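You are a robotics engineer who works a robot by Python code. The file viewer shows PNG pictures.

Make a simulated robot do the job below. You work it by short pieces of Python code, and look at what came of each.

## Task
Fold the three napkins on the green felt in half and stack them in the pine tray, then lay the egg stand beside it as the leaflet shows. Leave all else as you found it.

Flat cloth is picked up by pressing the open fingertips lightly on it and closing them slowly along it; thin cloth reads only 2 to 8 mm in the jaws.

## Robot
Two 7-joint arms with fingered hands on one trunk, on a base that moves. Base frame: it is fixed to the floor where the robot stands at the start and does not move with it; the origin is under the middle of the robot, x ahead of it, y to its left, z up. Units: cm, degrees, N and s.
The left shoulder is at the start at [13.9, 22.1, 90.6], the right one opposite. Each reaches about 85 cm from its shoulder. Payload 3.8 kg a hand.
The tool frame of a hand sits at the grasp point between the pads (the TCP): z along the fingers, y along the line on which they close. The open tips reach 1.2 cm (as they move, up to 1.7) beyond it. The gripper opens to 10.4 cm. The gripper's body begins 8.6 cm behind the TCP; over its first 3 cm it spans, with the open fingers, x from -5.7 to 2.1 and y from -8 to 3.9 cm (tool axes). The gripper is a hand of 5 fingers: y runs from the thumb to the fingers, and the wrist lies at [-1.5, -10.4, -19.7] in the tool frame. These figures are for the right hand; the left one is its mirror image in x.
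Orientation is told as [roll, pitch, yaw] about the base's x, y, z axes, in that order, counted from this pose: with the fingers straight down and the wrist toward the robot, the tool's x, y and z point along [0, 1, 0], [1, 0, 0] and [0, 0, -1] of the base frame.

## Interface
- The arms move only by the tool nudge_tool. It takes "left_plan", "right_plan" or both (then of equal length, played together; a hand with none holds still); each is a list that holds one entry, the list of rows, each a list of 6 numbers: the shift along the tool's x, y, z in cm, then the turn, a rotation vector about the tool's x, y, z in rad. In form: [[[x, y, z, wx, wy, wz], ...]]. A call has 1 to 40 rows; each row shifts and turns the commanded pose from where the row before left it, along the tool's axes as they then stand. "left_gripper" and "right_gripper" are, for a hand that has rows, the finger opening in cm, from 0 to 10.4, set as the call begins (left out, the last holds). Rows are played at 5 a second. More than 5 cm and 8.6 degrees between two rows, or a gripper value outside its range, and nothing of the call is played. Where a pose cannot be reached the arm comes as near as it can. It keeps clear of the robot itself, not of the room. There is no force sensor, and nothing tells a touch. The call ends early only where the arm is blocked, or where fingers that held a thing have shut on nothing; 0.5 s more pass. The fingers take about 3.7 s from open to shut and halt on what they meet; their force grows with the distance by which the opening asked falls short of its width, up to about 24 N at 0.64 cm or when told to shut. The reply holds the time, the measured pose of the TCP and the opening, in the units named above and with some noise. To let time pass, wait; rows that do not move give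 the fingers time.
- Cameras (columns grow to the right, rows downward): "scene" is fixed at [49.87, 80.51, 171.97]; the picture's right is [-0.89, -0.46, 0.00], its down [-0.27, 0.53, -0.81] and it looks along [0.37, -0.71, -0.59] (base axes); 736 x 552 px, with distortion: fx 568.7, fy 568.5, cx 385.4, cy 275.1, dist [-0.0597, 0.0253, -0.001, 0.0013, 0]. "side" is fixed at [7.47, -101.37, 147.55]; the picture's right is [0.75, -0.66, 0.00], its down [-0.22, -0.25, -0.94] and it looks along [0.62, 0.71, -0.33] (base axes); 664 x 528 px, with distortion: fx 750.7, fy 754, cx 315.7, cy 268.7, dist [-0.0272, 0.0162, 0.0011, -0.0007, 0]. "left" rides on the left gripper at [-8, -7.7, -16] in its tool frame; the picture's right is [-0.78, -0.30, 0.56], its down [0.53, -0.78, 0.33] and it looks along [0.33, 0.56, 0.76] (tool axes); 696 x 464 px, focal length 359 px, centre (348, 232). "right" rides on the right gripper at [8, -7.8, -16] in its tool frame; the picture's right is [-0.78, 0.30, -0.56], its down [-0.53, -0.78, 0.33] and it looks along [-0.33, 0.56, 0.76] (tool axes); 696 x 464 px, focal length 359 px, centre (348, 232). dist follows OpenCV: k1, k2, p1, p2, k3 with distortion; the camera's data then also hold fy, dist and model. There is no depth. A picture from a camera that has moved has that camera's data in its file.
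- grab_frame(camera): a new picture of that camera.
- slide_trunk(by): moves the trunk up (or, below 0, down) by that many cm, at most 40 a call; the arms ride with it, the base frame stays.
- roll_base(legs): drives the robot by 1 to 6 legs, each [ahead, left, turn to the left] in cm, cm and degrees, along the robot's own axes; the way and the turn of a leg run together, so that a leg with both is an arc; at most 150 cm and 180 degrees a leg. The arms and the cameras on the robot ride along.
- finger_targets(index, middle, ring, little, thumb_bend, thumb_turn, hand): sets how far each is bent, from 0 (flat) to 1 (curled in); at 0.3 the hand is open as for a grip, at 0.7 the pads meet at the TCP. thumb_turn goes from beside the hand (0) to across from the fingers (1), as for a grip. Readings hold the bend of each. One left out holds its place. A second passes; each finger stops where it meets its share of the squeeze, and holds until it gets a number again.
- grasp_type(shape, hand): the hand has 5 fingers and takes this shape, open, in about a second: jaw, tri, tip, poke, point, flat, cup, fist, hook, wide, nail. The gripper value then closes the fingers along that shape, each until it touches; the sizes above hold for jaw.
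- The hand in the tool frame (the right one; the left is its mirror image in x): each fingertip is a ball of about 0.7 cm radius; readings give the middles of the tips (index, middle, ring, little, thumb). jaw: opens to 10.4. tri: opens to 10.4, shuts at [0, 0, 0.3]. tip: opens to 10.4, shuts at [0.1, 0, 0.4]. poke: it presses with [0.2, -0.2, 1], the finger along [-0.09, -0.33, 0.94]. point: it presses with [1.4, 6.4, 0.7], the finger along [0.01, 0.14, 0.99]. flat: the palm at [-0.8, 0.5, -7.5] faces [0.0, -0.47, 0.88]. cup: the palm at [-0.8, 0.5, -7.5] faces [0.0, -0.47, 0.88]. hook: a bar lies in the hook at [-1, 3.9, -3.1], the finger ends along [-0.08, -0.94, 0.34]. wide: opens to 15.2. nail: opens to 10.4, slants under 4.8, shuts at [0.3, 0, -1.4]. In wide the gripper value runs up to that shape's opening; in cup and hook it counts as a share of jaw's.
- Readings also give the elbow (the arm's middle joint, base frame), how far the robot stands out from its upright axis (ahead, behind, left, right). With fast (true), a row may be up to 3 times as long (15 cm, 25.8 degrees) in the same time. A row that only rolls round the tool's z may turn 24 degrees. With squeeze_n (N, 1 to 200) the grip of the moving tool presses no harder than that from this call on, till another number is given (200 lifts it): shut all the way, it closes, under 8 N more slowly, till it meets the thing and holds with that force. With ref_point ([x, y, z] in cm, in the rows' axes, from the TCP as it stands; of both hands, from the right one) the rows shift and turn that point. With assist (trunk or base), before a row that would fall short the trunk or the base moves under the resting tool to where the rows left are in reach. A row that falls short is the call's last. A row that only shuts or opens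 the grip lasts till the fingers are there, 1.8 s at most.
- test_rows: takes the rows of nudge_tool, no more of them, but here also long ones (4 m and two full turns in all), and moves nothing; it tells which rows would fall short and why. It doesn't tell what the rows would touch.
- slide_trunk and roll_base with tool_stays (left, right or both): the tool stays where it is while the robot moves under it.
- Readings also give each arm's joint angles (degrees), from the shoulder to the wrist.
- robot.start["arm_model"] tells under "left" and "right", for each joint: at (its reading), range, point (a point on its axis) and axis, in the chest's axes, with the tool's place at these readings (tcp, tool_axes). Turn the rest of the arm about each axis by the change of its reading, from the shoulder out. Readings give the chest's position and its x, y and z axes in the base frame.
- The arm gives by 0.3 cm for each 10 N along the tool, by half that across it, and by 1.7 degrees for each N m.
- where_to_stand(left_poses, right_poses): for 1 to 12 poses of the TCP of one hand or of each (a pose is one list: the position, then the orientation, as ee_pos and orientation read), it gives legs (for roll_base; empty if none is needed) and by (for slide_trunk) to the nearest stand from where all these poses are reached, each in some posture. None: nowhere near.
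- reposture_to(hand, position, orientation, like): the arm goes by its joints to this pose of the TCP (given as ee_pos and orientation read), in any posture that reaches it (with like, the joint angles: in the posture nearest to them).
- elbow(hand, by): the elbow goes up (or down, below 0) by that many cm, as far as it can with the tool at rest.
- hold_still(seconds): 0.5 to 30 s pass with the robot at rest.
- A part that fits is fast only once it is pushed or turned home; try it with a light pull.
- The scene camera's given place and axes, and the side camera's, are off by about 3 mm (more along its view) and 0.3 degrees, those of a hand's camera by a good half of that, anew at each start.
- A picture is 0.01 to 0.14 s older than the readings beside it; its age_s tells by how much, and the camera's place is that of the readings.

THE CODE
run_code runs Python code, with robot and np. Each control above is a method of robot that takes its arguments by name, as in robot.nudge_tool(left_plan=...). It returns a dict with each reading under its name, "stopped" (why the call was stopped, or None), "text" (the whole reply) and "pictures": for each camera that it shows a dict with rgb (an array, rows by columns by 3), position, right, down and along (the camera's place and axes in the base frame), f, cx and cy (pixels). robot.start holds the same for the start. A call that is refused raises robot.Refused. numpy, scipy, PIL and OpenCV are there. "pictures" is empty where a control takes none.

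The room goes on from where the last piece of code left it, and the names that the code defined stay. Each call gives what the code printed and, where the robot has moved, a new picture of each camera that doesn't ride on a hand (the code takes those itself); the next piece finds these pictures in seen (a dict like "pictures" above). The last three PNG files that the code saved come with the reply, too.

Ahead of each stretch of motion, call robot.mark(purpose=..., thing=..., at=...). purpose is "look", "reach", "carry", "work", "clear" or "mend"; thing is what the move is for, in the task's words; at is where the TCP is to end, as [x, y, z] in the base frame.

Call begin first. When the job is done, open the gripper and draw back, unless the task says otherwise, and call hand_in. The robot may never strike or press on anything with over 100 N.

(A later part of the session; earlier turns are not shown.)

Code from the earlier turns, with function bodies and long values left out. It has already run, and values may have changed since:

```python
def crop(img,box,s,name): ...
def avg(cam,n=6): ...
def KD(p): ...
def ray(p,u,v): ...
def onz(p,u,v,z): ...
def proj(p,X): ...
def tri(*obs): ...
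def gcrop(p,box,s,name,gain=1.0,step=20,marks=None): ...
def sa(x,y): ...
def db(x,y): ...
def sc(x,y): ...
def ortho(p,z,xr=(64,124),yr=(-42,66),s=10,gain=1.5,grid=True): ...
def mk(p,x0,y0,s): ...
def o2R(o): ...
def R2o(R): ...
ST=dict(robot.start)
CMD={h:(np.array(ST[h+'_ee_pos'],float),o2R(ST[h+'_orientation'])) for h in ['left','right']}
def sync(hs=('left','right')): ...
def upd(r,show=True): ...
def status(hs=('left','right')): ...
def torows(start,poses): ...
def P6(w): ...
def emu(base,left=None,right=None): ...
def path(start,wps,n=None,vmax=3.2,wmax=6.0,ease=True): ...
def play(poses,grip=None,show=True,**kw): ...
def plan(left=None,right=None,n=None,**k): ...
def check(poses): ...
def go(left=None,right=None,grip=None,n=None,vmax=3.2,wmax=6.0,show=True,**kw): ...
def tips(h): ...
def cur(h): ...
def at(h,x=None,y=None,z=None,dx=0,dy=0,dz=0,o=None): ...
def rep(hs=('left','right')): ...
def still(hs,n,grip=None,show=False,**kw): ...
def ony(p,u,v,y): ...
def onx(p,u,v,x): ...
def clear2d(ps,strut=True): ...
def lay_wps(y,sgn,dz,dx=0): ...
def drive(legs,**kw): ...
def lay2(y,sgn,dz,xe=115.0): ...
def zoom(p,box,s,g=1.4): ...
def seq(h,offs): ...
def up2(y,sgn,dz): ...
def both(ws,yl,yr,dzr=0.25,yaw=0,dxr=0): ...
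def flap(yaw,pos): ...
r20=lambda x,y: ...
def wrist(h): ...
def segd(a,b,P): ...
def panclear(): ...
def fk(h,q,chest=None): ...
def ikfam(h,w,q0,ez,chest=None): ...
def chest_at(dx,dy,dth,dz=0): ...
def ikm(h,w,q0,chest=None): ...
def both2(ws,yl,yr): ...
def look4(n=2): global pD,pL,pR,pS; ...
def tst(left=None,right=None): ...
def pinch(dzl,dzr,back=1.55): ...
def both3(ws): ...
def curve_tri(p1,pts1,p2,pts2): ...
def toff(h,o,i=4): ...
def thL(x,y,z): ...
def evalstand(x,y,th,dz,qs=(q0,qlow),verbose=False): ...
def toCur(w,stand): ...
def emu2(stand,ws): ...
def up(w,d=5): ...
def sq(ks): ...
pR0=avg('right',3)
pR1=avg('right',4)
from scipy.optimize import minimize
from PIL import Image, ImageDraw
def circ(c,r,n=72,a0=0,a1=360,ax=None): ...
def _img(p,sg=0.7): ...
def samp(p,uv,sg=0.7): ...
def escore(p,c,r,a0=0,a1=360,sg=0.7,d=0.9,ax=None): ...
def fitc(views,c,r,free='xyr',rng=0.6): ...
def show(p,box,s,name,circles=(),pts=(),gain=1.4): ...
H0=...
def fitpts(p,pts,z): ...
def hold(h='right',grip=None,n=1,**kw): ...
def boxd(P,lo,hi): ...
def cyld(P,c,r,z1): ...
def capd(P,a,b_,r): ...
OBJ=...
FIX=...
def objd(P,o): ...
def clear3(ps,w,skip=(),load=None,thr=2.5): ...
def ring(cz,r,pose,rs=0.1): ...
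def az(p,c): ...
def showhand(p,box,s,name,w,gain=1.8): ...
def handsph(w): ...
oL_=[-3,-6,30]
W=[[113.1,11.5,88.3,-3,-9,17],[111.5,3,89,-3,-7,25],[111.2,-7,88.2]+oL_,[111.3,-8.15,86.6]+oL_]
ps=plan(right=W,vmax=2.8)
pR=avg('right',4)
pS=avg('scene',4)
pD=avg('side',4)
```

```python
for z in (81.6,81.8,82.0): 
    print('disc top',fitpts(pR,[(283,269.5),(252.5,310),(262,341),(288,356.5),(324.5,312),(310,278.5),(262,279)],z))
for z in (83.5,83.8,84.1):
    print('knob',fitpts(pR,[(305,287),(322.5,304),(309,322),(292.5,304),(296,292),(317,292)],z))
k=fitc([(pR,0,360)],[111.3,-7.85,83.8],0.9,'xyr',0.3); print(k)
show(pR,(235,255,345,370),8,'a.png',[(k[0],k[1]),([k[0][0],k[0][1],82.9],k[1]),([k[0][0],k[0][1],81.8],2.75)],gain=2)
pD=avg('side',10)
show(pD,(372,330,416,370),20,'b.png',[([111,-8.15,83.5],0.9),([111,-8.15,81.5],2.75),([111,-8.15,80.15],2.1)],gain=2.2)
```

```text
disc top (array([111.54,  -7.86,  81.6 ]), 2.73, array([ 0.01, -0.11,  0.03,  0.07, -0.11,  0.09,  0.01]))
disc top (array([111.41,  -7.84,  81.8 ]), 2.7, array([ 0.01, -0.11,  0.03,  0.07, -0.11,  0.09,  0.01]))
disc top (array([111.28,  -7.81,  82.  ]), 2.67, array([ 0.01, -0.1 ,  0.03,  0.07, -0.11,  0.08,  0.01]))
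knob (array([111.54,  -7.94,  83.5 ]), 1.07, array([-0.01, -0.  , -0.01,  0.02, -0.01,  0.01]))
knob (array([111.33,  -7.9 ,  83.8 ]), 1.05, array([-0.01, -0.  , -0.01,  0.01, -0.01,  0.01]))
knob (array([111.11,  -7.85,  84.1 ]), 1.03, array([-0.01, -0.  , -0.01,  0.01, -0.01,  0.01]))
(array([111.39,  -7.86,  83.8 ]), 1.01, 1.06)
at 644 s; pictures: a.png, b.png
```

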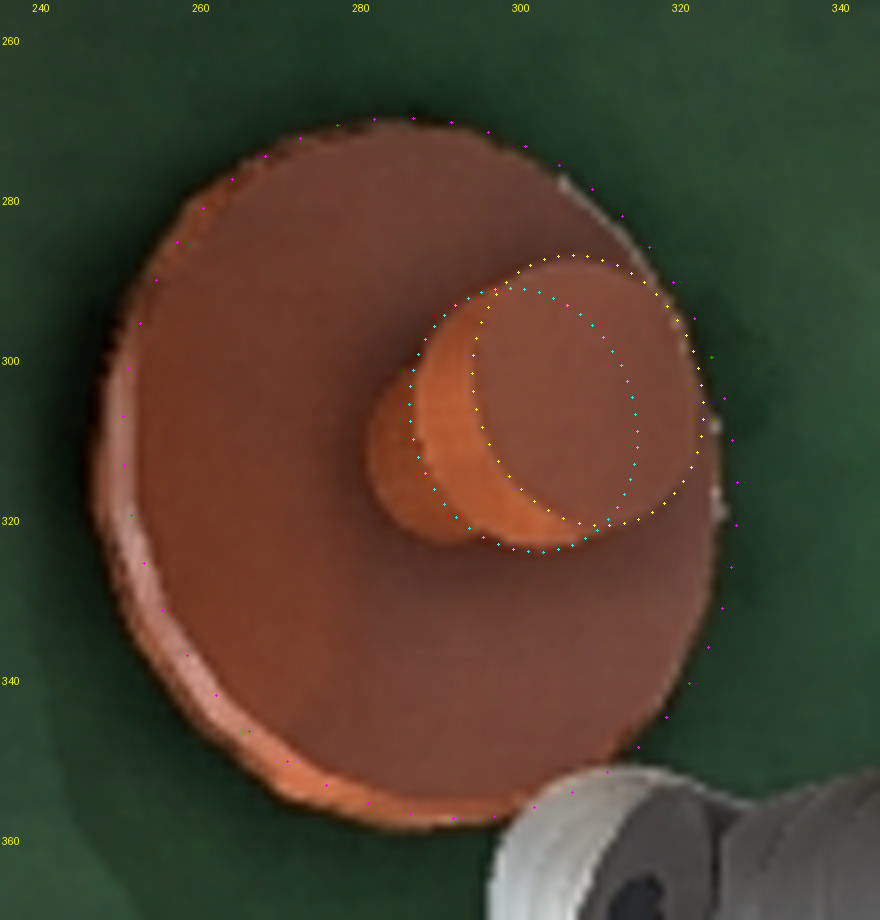

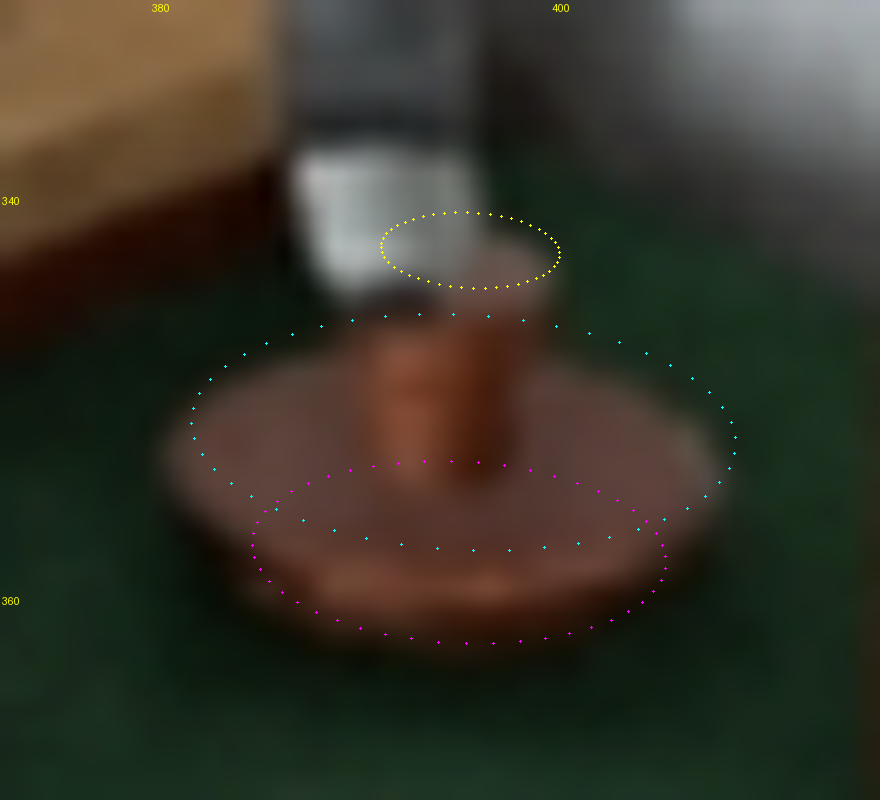

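```python
go(right=[[111.43,-7.78,85.2]+oL_,[111.43,-7.78,83.5]+oL_],grip=3.6,n=6)
avg('right',1); pRa=avg('right',3)
k=fitc([(pRa,0,360)],[111.36,-7.88,83.8],1.02,'xyr',0.3); print(k, tips('right')[[0,1,4]])
show(pRa,(250,220,410,390),6,'a.png',[(k[0],k[1]),([k[0][0],k[0][1],81.8],2.75)],gain=2)
```

```text
t 645.6 stopped None base [38.51, 22.14, 21.0]
  right [111.44  -7.9   83.5 ] [-2.8 -6.  29.9] w 3.57 err [ 0.01 -0.12  0.  ] elbow [ 69.39 -19.9  110.1 ]
(array([111.3 ,  -7.87,  83.8 ]), 1.0, 1.11) [[113.23  -6.1   83.32]
 [114.03  -7.33  83.47]
 [109.26  -9.22  82.9 ]]
at 646 s; pictures: scene, side, a.png
```

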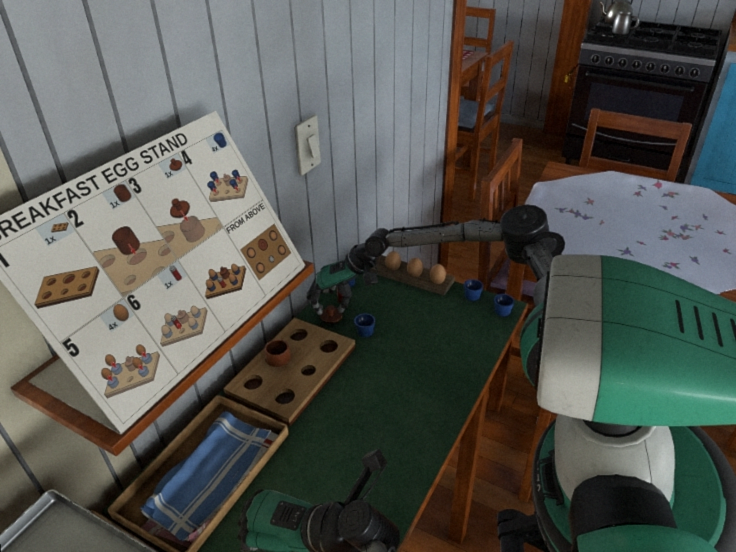

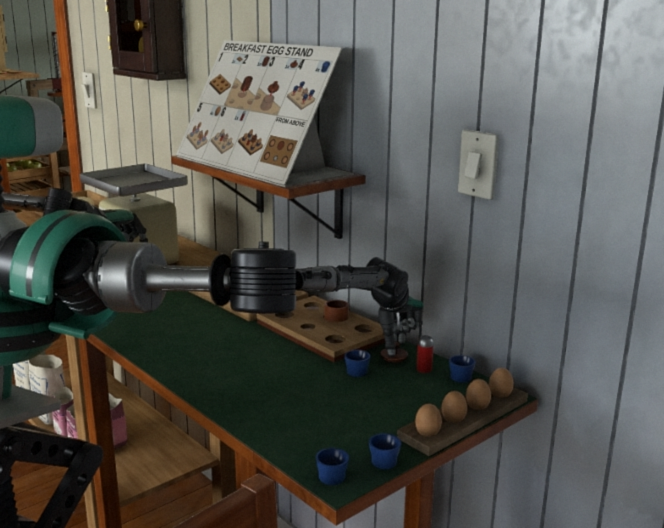

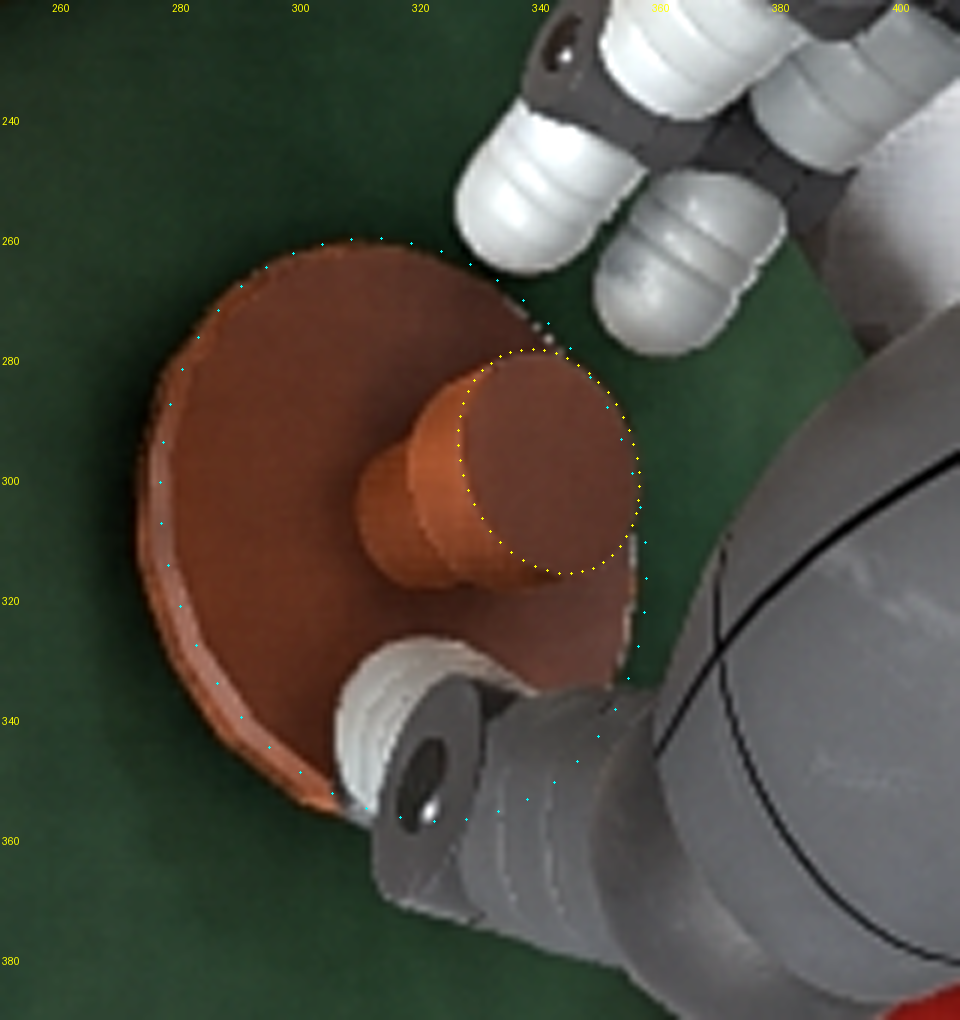

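```python
hold(grip=0,n=1,squeeze_n=7)
print(ST['right_fingertips'],ST['right_width'])
avg('right',1); pR=avg('right',3)
k2=fitc([(pR,0,360)],[111.36,-7.88,83.8],1.02,'xyr',0.3); print(k2, tips('right')[[0,1,4]])
d1=fitc([(pRa,60,250)],[111.3,-7.87,81.5],2.8,'xy',0.3); d2=fitc([(pR,60,250)],[111.3,-7.87,81.5],2.8,'xy',0.3); print(d1,d2)
show(pR,(250,220,410,390),6,'a.png',[(k2[0],k2[1]),(d2[0],d2[1])],gain=2)
```

```text
t 647.3 stopped None base [38.51, 22.14, 21.0]
  right [111.42  -7.9   83.51] [-2.8 -6.  29.9] w 1.33 err [-0.01 -0.12  0.01] elbow [ 69.39 -19.9  110.1 ]
[[0.8, 1.16, 0.37], [-0.8, 1.33, 0.36], [-2.53, -0.75, -6.0], [-3.56, -0.79, -6.65], [0.04, -1.54, 0.24]] 1.33
(array([111.45,  -7.85,  83.8 ]), 1.02, 1.38) [[112.07  -6.63  83.22]
 [113.    -7.93  83.33]
 [110.1   -8.63  83.11]]
(array([111.27,  -7.88,  81.5 ]), 2.8, 1.69) (array([111.45,  -7.81,  81.5 ]), 2.8, 1.84)
at 647 s; pictures: scene, side, a.png
```

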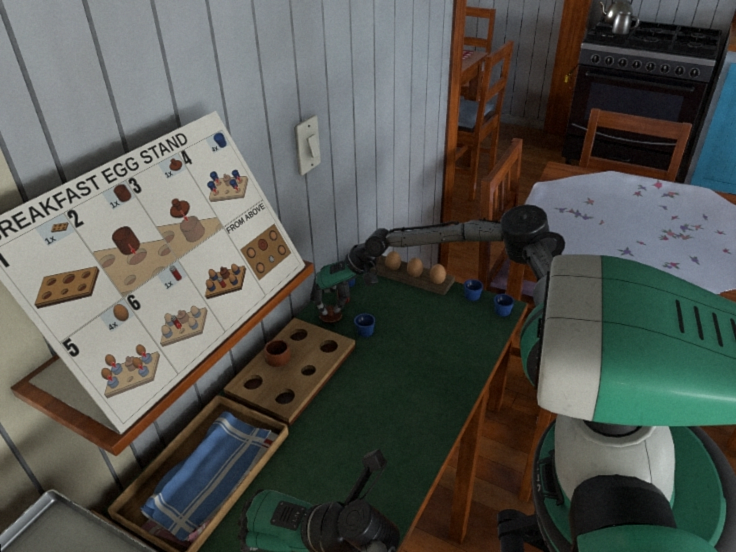

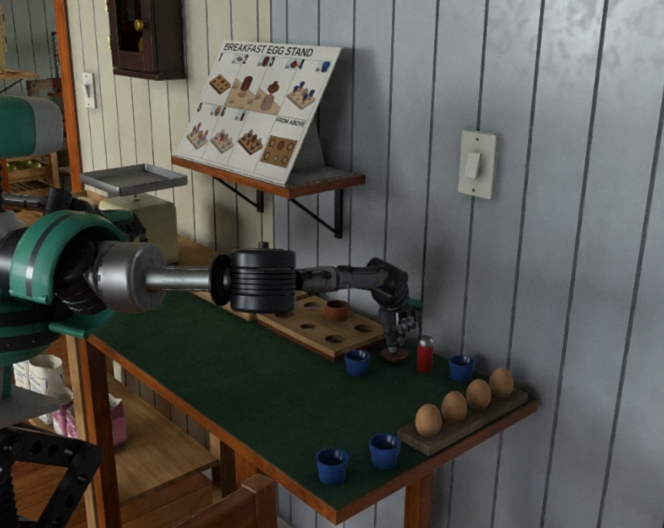

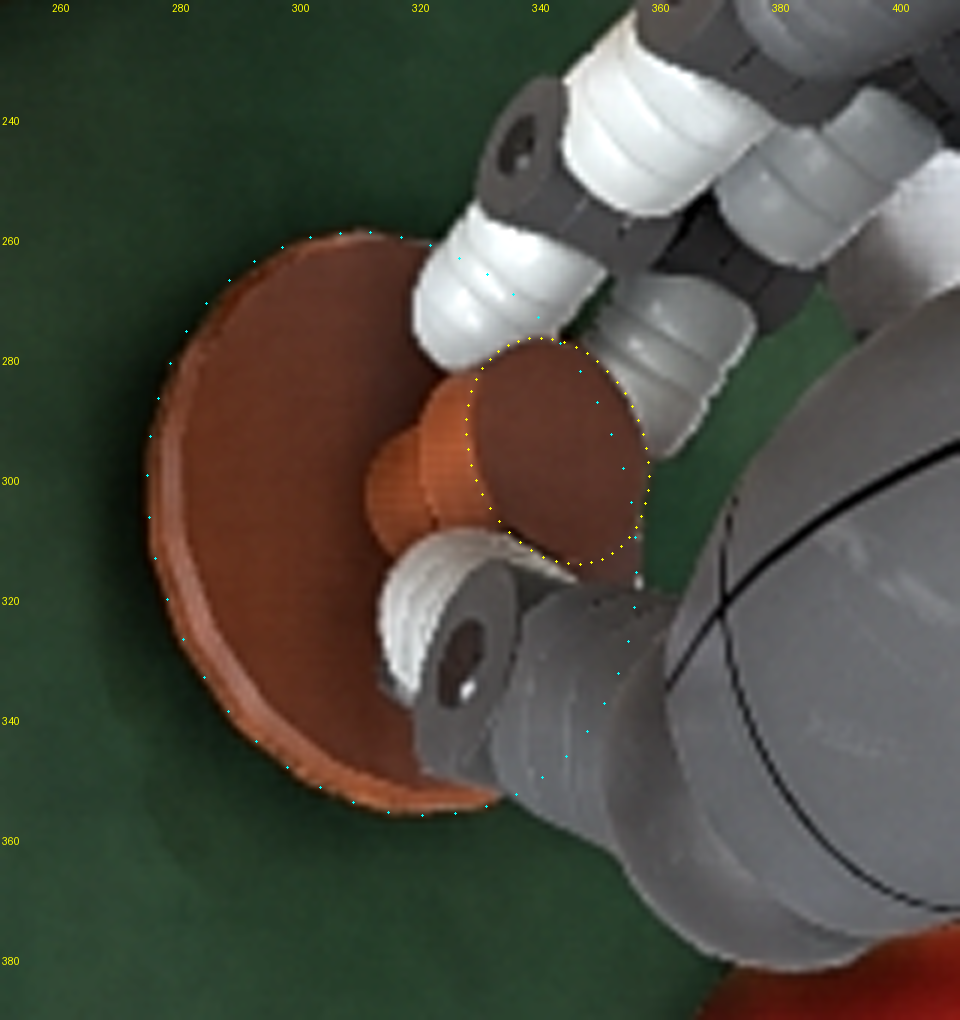

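```python
robot.mark(purpose='carry',thing='lid of the pot',at=[113.15,11.5,88.1])
ld=ring([111.45,-7.83,80.4],2.2,CMD['right'])+ring([111.45,-7.83,81.3],2.8,CMD['right'])
W=[[111.4,-7.4,86.4]+oL_,[111.8,0,89.4]+oL_,[112.8,9,89.7]+oL_,[113.15,11.55,89.5]+oL_]
ps=plan(right=W,vmax=2.6)
print(len(ps['right']),clear3(ps['right'][2:],1.6,skip=('lid',),load=ld),check(ps))
play(ps)
avg('right',1); pR=avg('right',4); pS=avg('scene',4); pD=avg('side',8)
print(ST['right_fingertips'])
fs={k:fitc([(pR,0,360)],[c[0]+0.5,c[1]+0.1,82.75],r+0.02,'xyr',0.5) for k,(c,r) in H0.items() if k in('FL','NL','S')}; print(fs)
show(pR,(0,60,460,464),2.6,'a.png',[(v[0],v[1]) for v in fs.values()])
show(pD,(305,265,375,335),12,'b.png',gain=2)
```

```text
13 [(0.6, 'pot', 'load', 10)] True
t 650.4 stopped None base [38.51, 22.14, 21.0]
  right [113.14  11.43  89.47] [-3.2 -6.1 30.1] w 1.37 err [-0.01 -0.12 -0.03] elbow [ 75.59 -12.19 116.61]
[[0.8, 1.16, 0.37], [-0.92, 1.12, 0.23], [-2.55, -0.48, -6.49], [-3.66, -0.49, -7.1], [0.04, -1.54, 0.24]]
{'FL': (array([113.7 ,  20.17,  82.75]), 2.12, 2.01), 'NL': (array([105.29,  20.26,  82.75]), 2.12, 2.18), 'S': (array([104.97,  11.74,  82.75]), 1.61, 2.46)}
at 650 s; pictures: scene, side, a.png, b.png
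```

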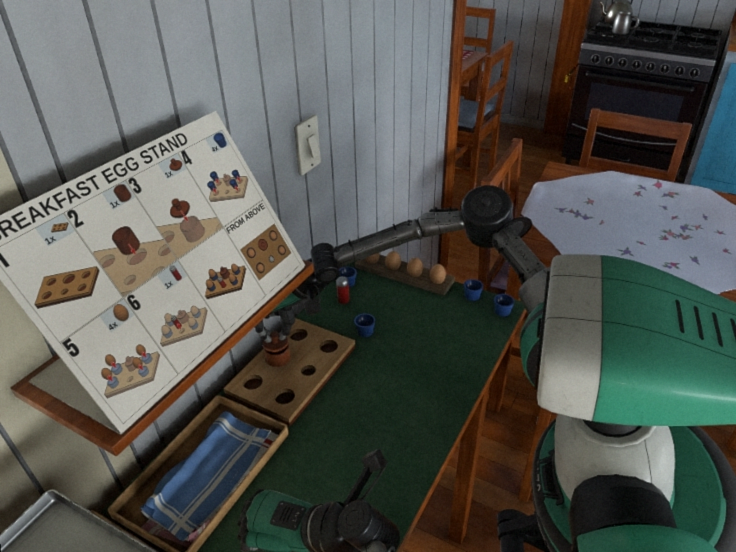

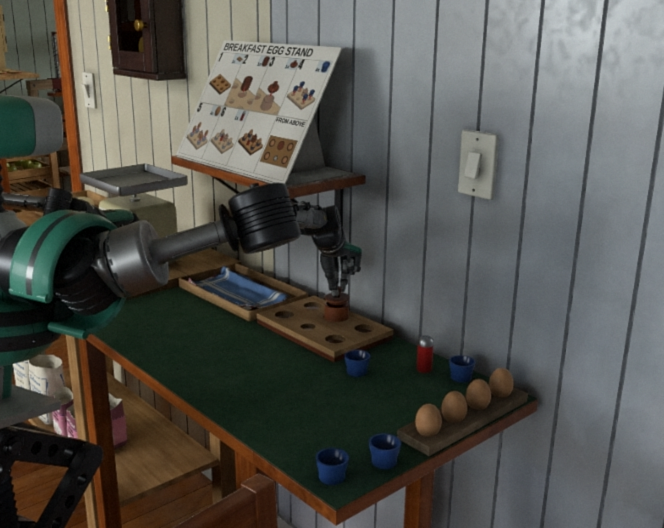

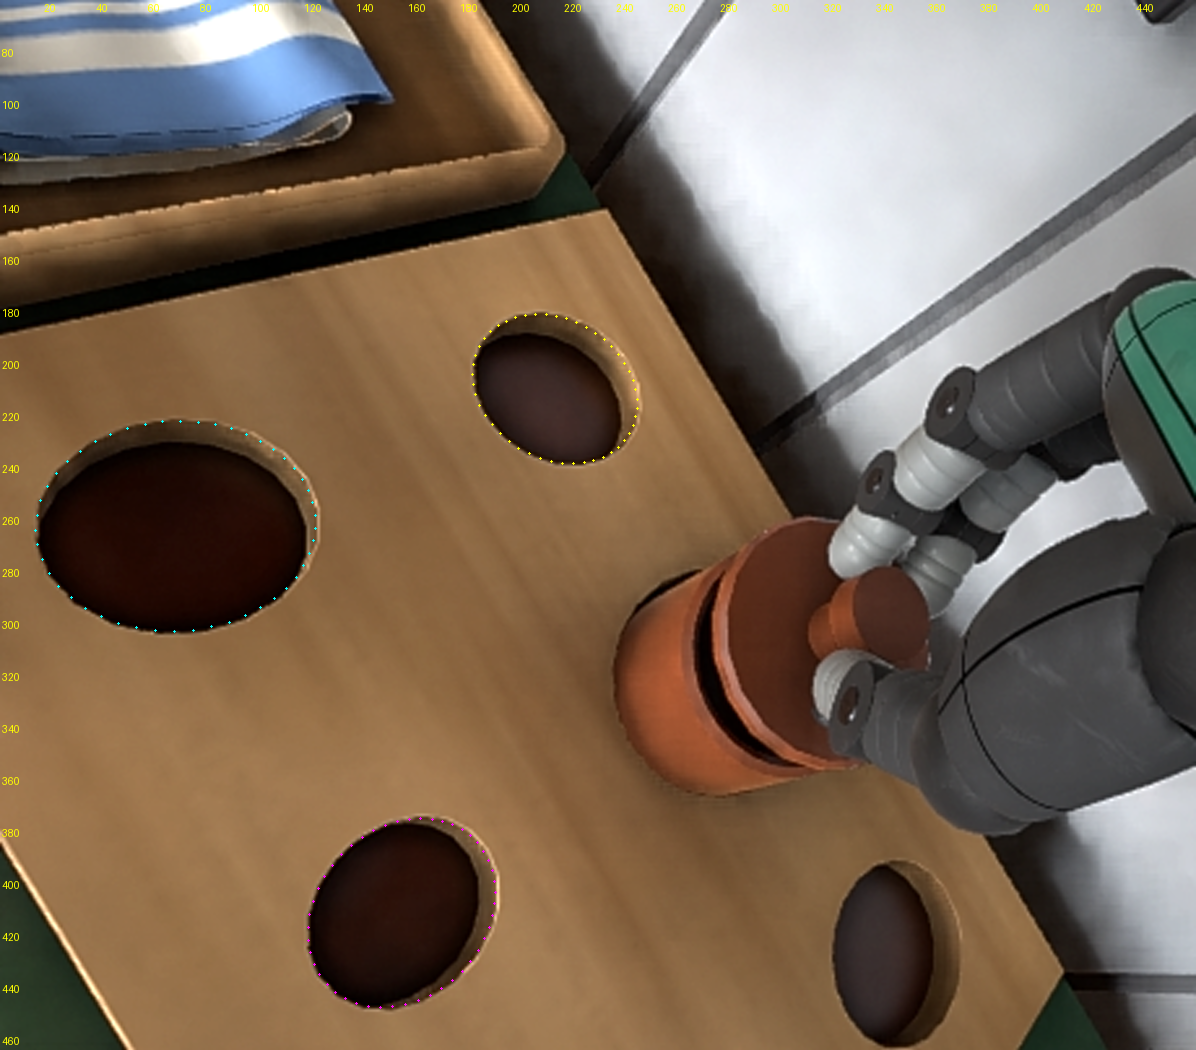

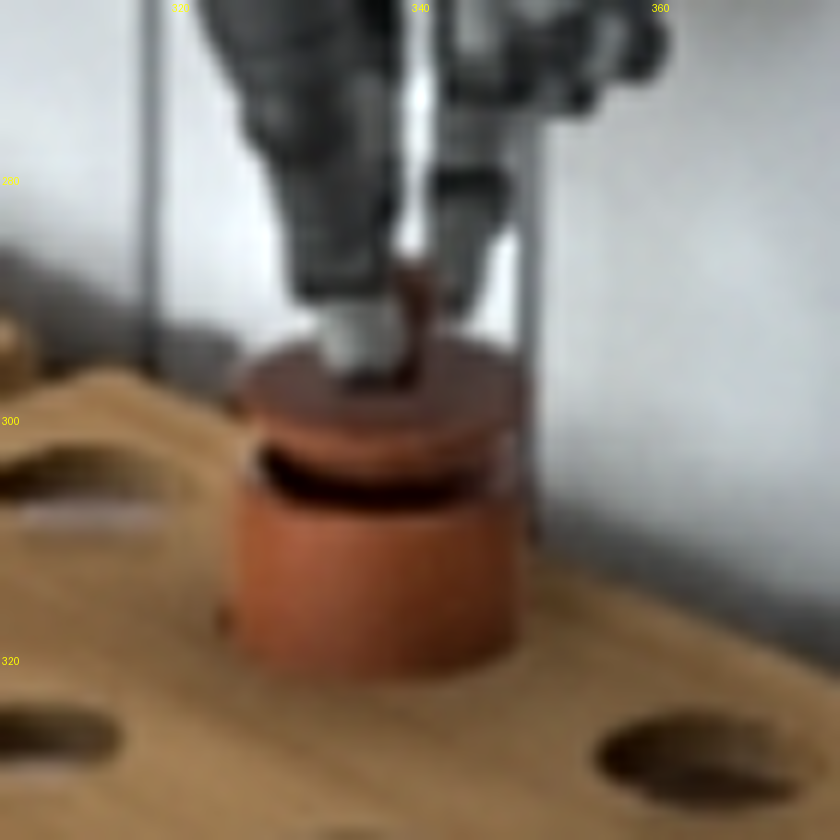

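```python
a=az(pR,(113.2,11.5))
ri=fitc([(pR,a-55,a+55)],[113.15,11.6,85.75],2.27,'xy',0.25); print('pot inner',ri)
d2=fitc([(pR,a-85,a+60)],[113.17,11.5,87.46],2.8,'xy',0.25); print('disc',d2)
k2=fitc([(pR,0,360)],[113.17,11.5,89.76],1.02,'xy',0.25); print('knob',k2)
pb=fitc([(pR,a-60,a+80)],[113.15,11.6,82.75],2.72,'xy',0.25); print('pot at board',pb)
show(pR,(225,240,385,385),6.5,'a.png',[(ri[0],ri[1]),(d2[0],d2[1]),(k2[0],k2[1]),(pb[0],pb[1]),(ri[0],2.62)],gain=1.6)
```

```text
pot inner (array([113.03,  11.45,  85.75]), 2.27, 2.43)
disc (array([113.09,  11.49,  87.46]), 2.8, 2.04)
knob (array([113.1 ,  11.46,  89.76]), 1.02, 1.37)
pot at board (array([113.03,  11.69,  82.75]), 2.72, 1.25)
at 650 s; pictures: a.png
```

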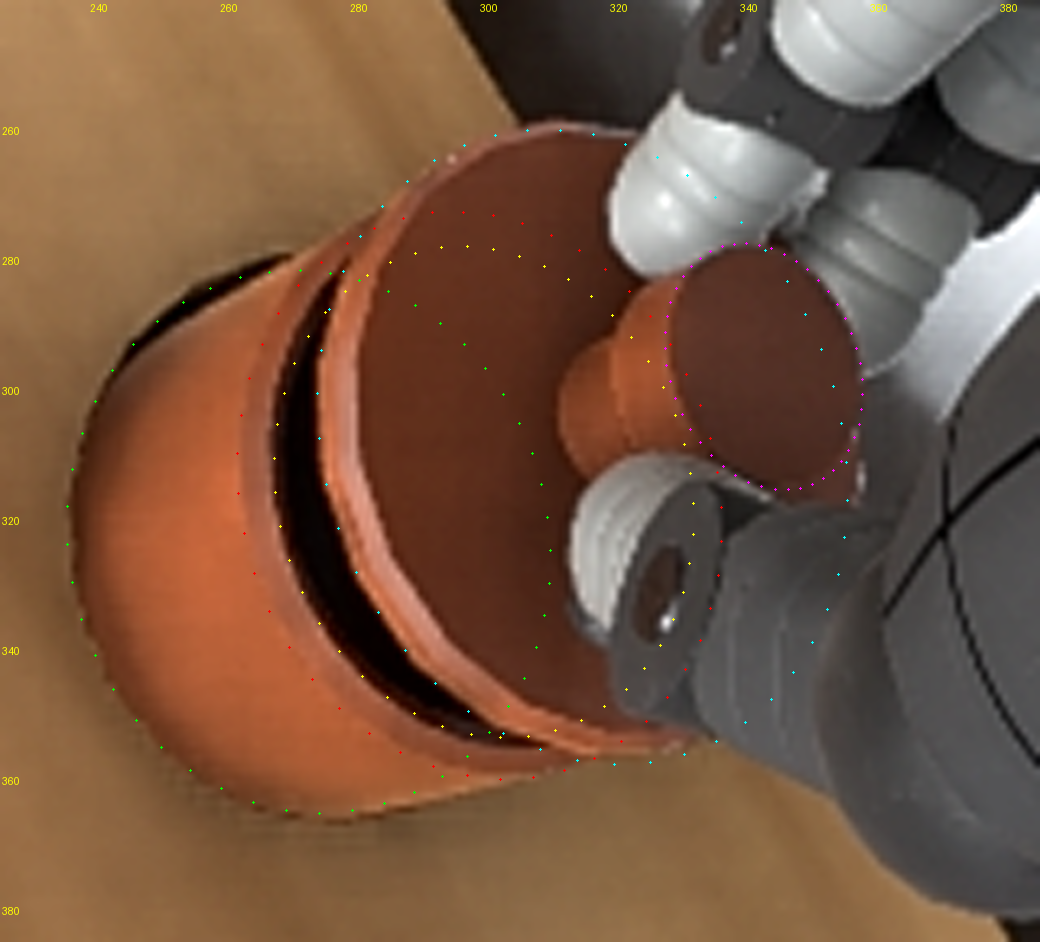

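```python
go(right=[[113.05,11.58,89.2]+oL_,[113.05,11.58,88.25]+oL_],vmax=0.45)
print(ST['right_fingertips'])
pD=avg('side',8); show(pD,(305,265,375,335),10,'b.png',gain=2)
```

```text
t 651.9 stopped None base [38.51, 22.14, 21.0]
  right [113.06  11.4   88.23] [-3.2 -6.2 30.1] w 1.37 err [ 0.01 -0.18 -0.02] elbow [ 75.78 -12.19 116.32]
[[0.86, 1.28, 0.37], [-0.92, 1.12, 0.23], [-2.48, -0.37, -6.58], [-3.66, -0.49, -7.1], [0.09, -1.6, 0.34]]
at 652 s; pictures: scene, side, b.png
```

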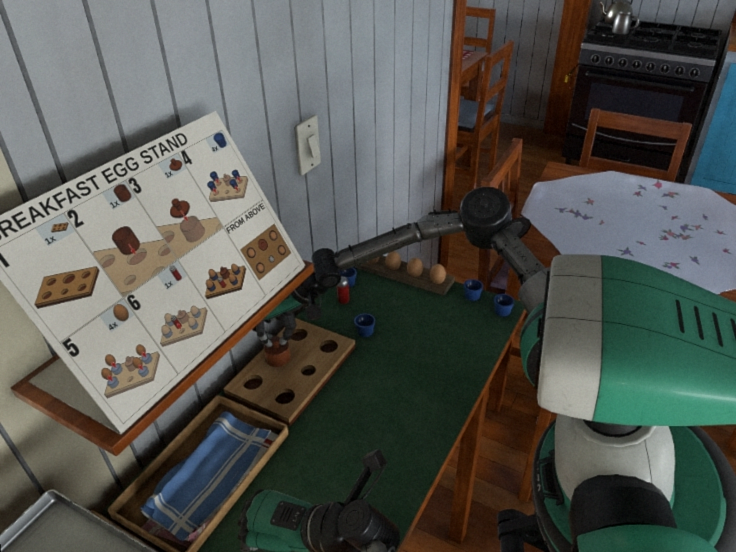

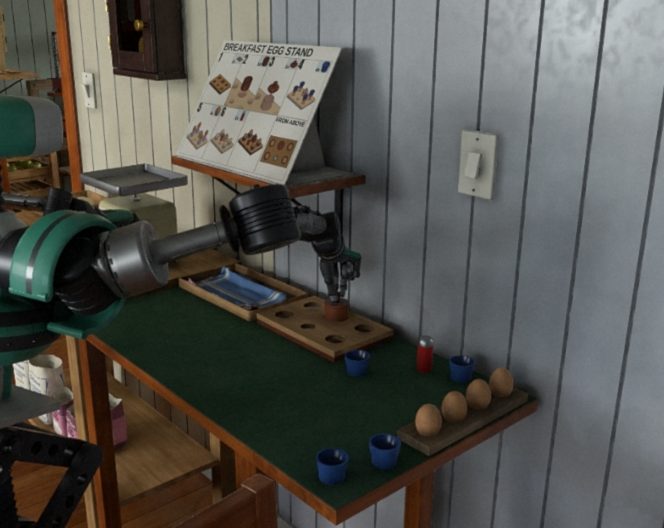

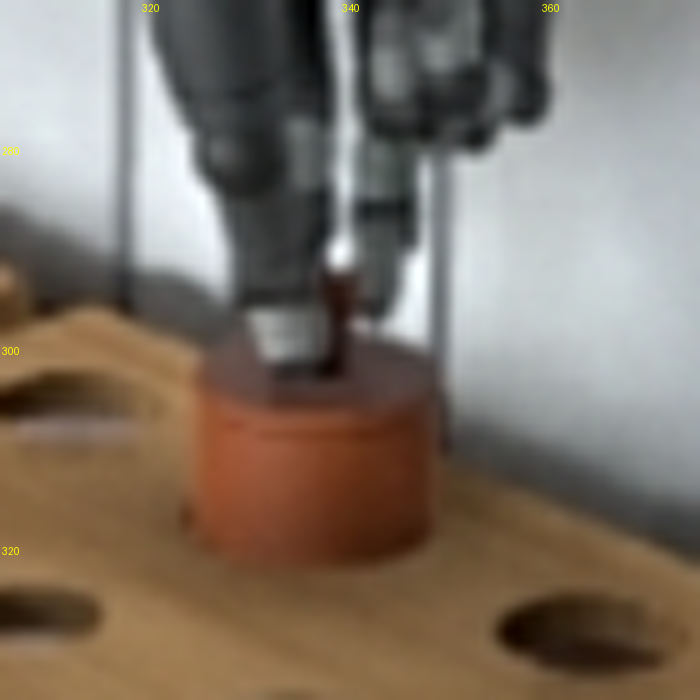

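```python
go(right=[[113.05,11.58,88.0]+oL_],n=2)
robot.mark(purpose='clear',thing='lid of the pot',at=[113,10,90.2])
hold(grip=3.4,n=1); print(ST['right_fingertips'])
del OBJ['lid']; OBJ['pot']=[('cyl',(113.1,11.5),2.8,86.5),('cyl',(113.1,11.5),1.02,88.5)]
oD=[-3,-12,0]
W=[[112.9,10.3,89.9,-3,-7,30],[112.3,2,91,-3,-9,22],[113.3,-14,91,-3,-11,6],[114.5,-21.8,89.6]+oD,[114.7,-22.3,87.0]+oD]
ps=plan(right=W,vmax=3.2)
print(len(ps['right']),clear3(ps['right'][:3],3.4),clear3(ps['right'][3:],6.0),check(ps))
print(clear3([P6([114.75,-22.4,83.0]+oD)],5.9,skip=('D',)))
```

```text
t 652.5 stopped None base [38.51, 22.14, 21.0]
  right [113.08  11.5   88.15] [-3.2 -6.2 30.1] w 1.29 err [ 0.03 -0.08  0.15] elbow [ 75.9  -12.11 116.3 ]
t 654.2 stopped None base [38.51, 22.14, 21.0]
  right [113.1   11.51  88.  ] [-3.2 -6.2 30.1] w 3.23 err [ 0.05 -0.07  0.  ] elbow [ 75.91 -12.02 116.29]
[[0.73, 2.44, 0.36], [-0.92, 2.37, 0.38], [-2.55, -0.7, -5.63], [-3.58, -0.79, -6.23], [-0.02, -2.48, 0.26]]
17 [(0.49, 'pot', 'thumb', 0)] [(0.79, 'wall', 'finger', 13), (1.58, 'D', 'thumb', 13), (2.04, 'shaker', 'thumb', 8), (2.1, 'pot', 'finger', 0)] True
[(0.73, 'felt', 'thumb', 0), (0.79, 'wall', 'finger', 0)]
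at 654 s; pictures: scene, side
```

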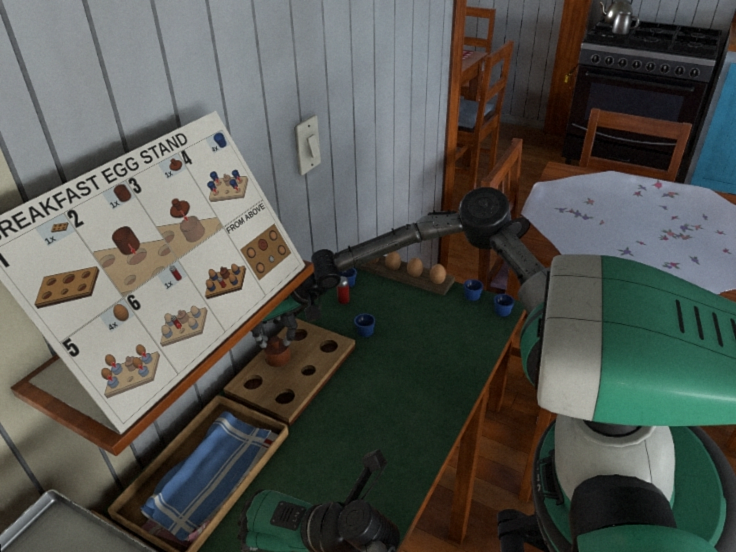

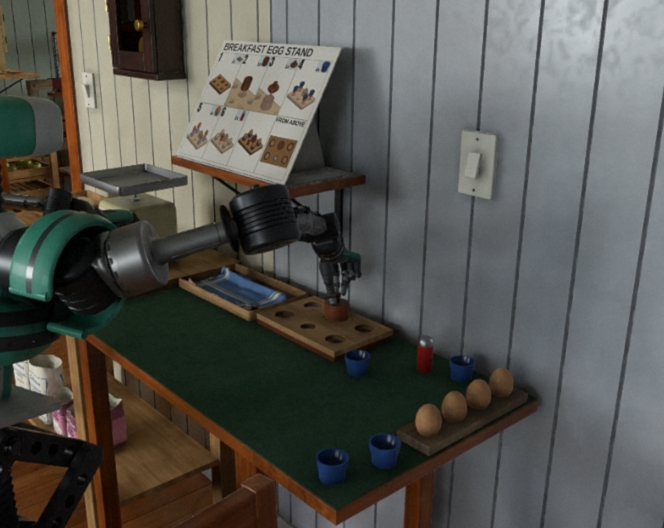

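```python
for x in (120,121,122,123):
    print(x,[round(onx(pR0,u,v,x)[1],2) for u,v in [(193,140),(277,193),(352,247),(470,112)]],[round(onx(pR1,u,v,x)[1],2) for u,v in [(153,48),(251,121),(330,188),(500,31)]])
```

```text
120 [np.float64(38.06), np.float64(27.55), np.float64(17.13), np.float64(16.82)] [np.float64(15.56), np.float64(5.24), np.float64(-5.54), np.float64(-5.81)]
121 [np.float64(38.5), np.float64(27.66), np.float64(16.94), np.float64(16.61)] [np.float64(15.92), np.float64(5.27), np.float64(-5.84), np.float64(-6.13)]
122 [np.float64(38.93), np.float64(27.78), np.float64(16.75), np.float64(16.41)] [np.float64(16.28), np.float64(5.31), np.float64(-6.15), np.float64(-6.45)]
123 [np.float64(39.36), np.float64(27.9), np.float64(16.55), np.float64(16.2)] [np.float64(16.64), np.float64(5.34), np.float64(-6.46), np.float64(-6.77)]
at 654 s; pictures: none, as the robot has not moved
```

```python
FIX['wall']=[('box',(121.7,-38,0),(130,100,200))]
robot.mark(purpose='reach',thing='egg cup',at=[114.8,-22.4,83.1])
play(ps,grip=6.0)
avg('right',1); pR=avg('right',4); pS=avg('scene',4); pD=avg('side',4)
print(ST['right_fingertips'],ST['right_joint angles'])
c=fitc([(pR,0,360)],[114.9,-22.4,84.0],2.37,'xyr',0.6); print(c)
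show(pR,(0,0,696,464),2,'a.png',[(c[0],c[1]),([c[0][0],c[0][1],80.4],1.95)])
show(pD,(305,265,375,335),10,'b.png',gain=2)
```

```text
t 658.0 stopped None base [38.51, 22.14, 21.0]
  right [114.71 -22.37  86.99] [ -2.9 -11.8   0. ] w 5.89 err [ 0.01 -0.07 -0.01] elbow [ 68.01 -20.81 109.89]
[[0.82, 3.74, 0.45], [-0.86, 3.63, 0.41], [-2.43, -0.65, -5.52], [-3.58, -0.79, -6.23], [-0.04, -3.81, 0.29]] [-25.9, 96.5, 25.1, 67.9, 93.4, -30.6, 5.0]
(array([115.21, -22.4 ,  84.  ]), 2.33, 1.48)
at 658 s; pictures: scene, side, a.png, b.png
```

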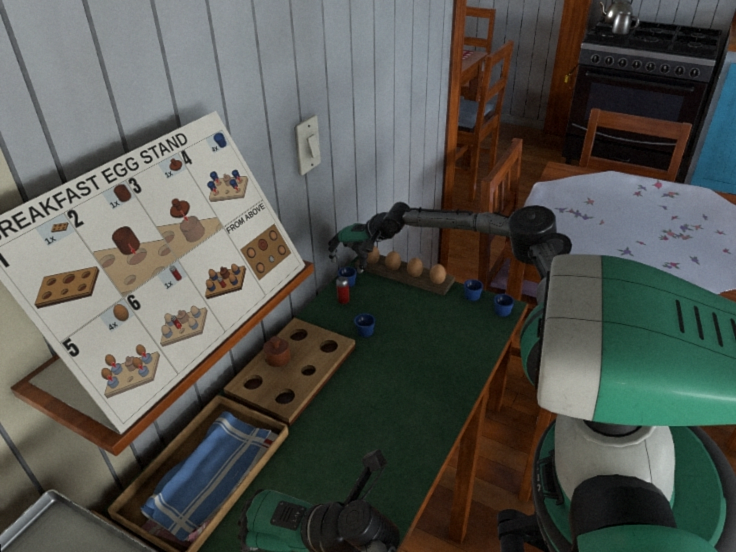

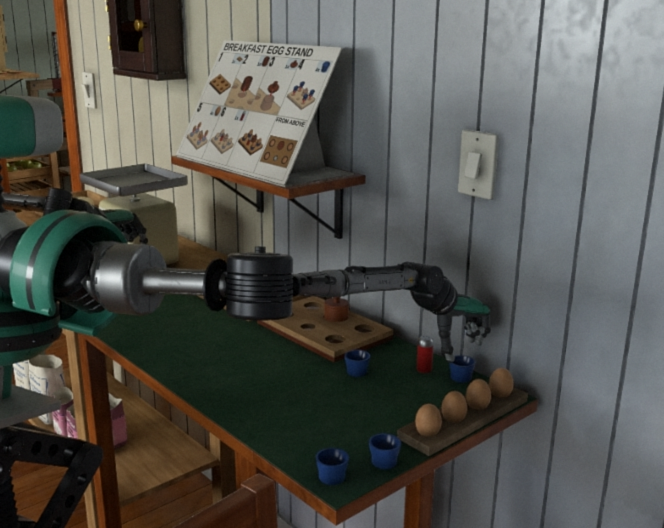

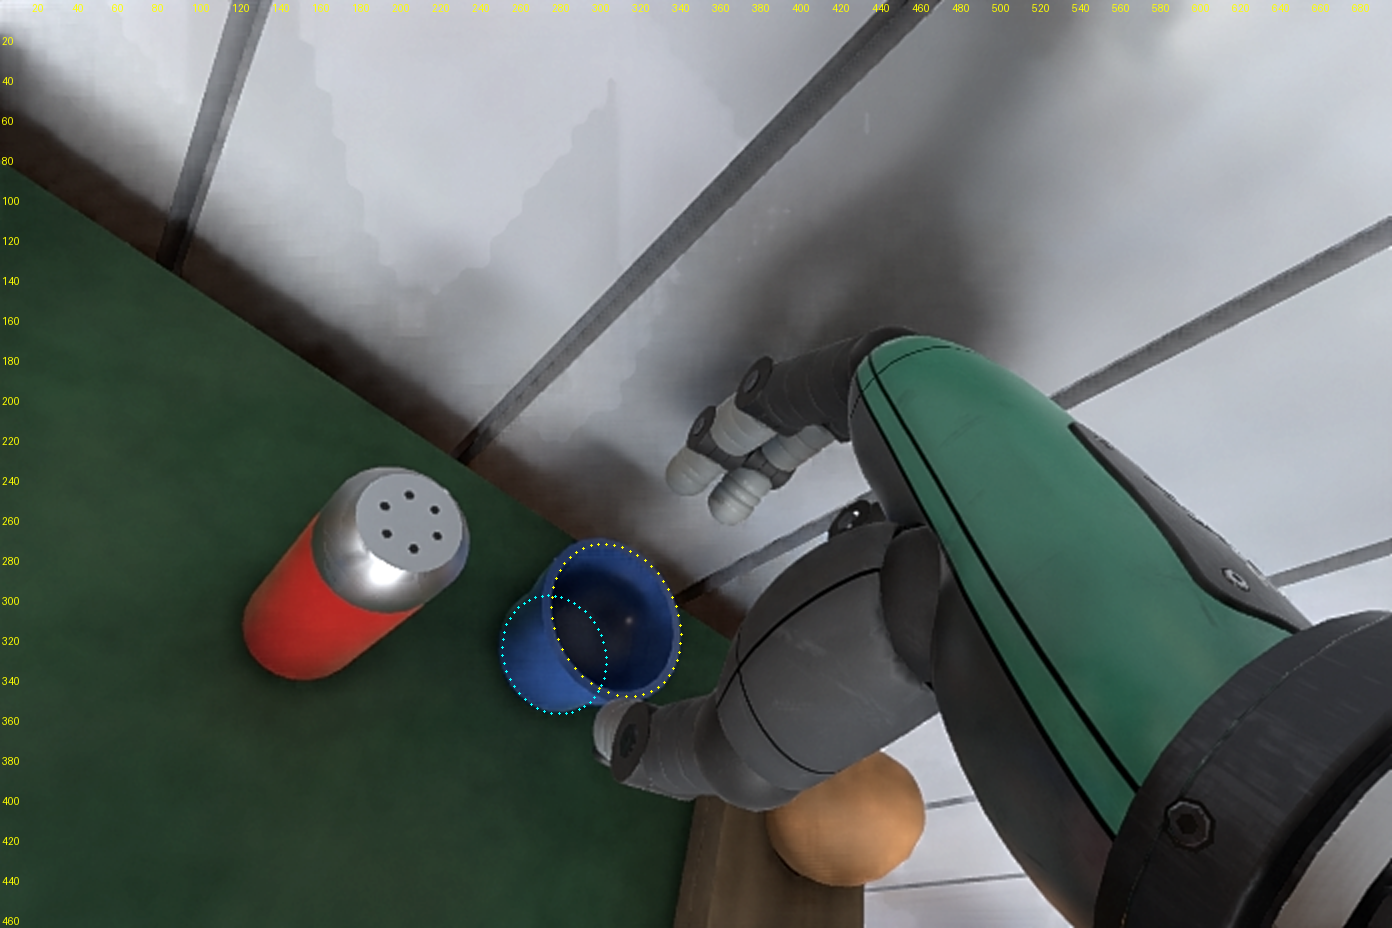

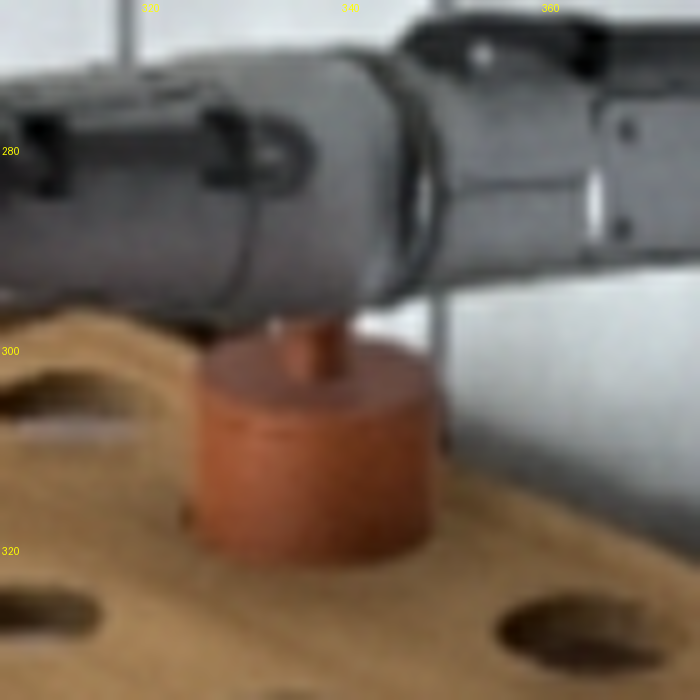

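```python
def fitm(p,c,model,free='xy',rng=0.4,ax0=(0,0)):
    """model: list of (dz,r,a0,a1) arcs, angles about the camera's azimuth; c = centre at dz=0"""
    a=az(p,c); x0=dict(x=c[0],y=c[1],z=c[2],u=ax0[0],v=ax0[1])
    def un(v):
        d=dict(x0); d.update(zip(free,v)); ax=np.array([d['u']/3,d['v']/3,1.0]); return np.array([d['x'],d['y'],d['z']]),ax/np.linalg.norm(ax)
    def f(v,sg):
        cc,ax=un(v); return -sum(escore(p,cc+ax*dz,r,a+a0,a+a1,sg,ax=ax)*(a1-a0)/360 for dz,r,a0,a1 in model)
    best=None
    for dx in np.arange(-rng,rng+.01,0.1):
        for dy in np.arange(-rng,rng+.01,0.1):
            v=[x0[k]+(dx if k=='x' else dy if k=='y' else 0) for k in free]; s=f(v,1.0)
            if best is None or s<best[0]: best=(s,v)
    v=np.array(best[1])
    for sg in (1.0,0.7):
        v=minimize(f,v,args=(sg,),method='Nelder-Mead',options=dict(xatol=1e-3,fatol=1e-5,initial_simplex=np.vstack([v]+[v+0.08*e for e in np.eye(len(v))]))).x
    cc,ax=un(v); return np.round(cc,2),ax,round(float(-f(v,0.7)),3),[(cc+ax*dz,r,ax) for dz,r,_,_ in model]
for z in (83.8,84.0):
    print(fitpts(pR,[(300,268.5),(339.5,315),(315,351),(271,300),(325,281),(283,273.5),(331,344)],z), fitpts(pR,[(301,273),(335,315),(314,346),(276,302)],z))
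best=[]
for ro in (2.4,2.46):
  for ri in (2.1,2.16):
    for rb in (1.9,1.97):
        m=fitm(pR,[115.0,-22.3,84.0],[(0,ro,-180,180),(0,ri,-180,180),(-3.6,rb,-90,40)],'xyz',0.2); print(ro,ri,rb,m[0],m[2]); best.append((m[2],m))
m=max(best,key=lambda t:t[0])[1]
show(pR,(230,240,380,380),7,'a.png',m[3],gain=2.2)
```

```text
(array([115.29, -22.35,  83.8 ]), 2.53, array([ 0.03, -0.06,  0.02, -0.04,  0.01,  0.01,  0.04])) (array([115.27, -22.32,  83.8 ]), 2.19, array([ 0.06, -0.06,  0.06, -0.06]))
(array([115.16, -22.25,  84.  ]), 2.5, array([ 0.03, -0.06,  0.02, -0.04,  0.01,  0.01,  0.03])) (array([115.13, -22.22,  84.  ]), 2.17, array([ 0.06, -0.06,  0.06, -0.06]))
2.4 2.1 1.9 [114.76 -21.93  84.58] 3.282
2.4 2.1 1.97 [114.74 -21.92  84.61] 3.252
2.4 2.16 1.9 [114.95 -22.06  84.33] 3.267
2.4 2.16 1.97 [114.95 -22.06  84.33] 3.167
2.46 2.1 1.9 [114.92 -22.05  84.33] 3.22
2.46 2.1 1.97 [114.9  -22.04  84.36] 3.145
2.46 2.16 1.9 [115.06 -22.15  84.15] 3.425
2.46 2.16 1.97 [115.07 -22.17  84.13] 3.34
at 658 s; pictures: a.png
```

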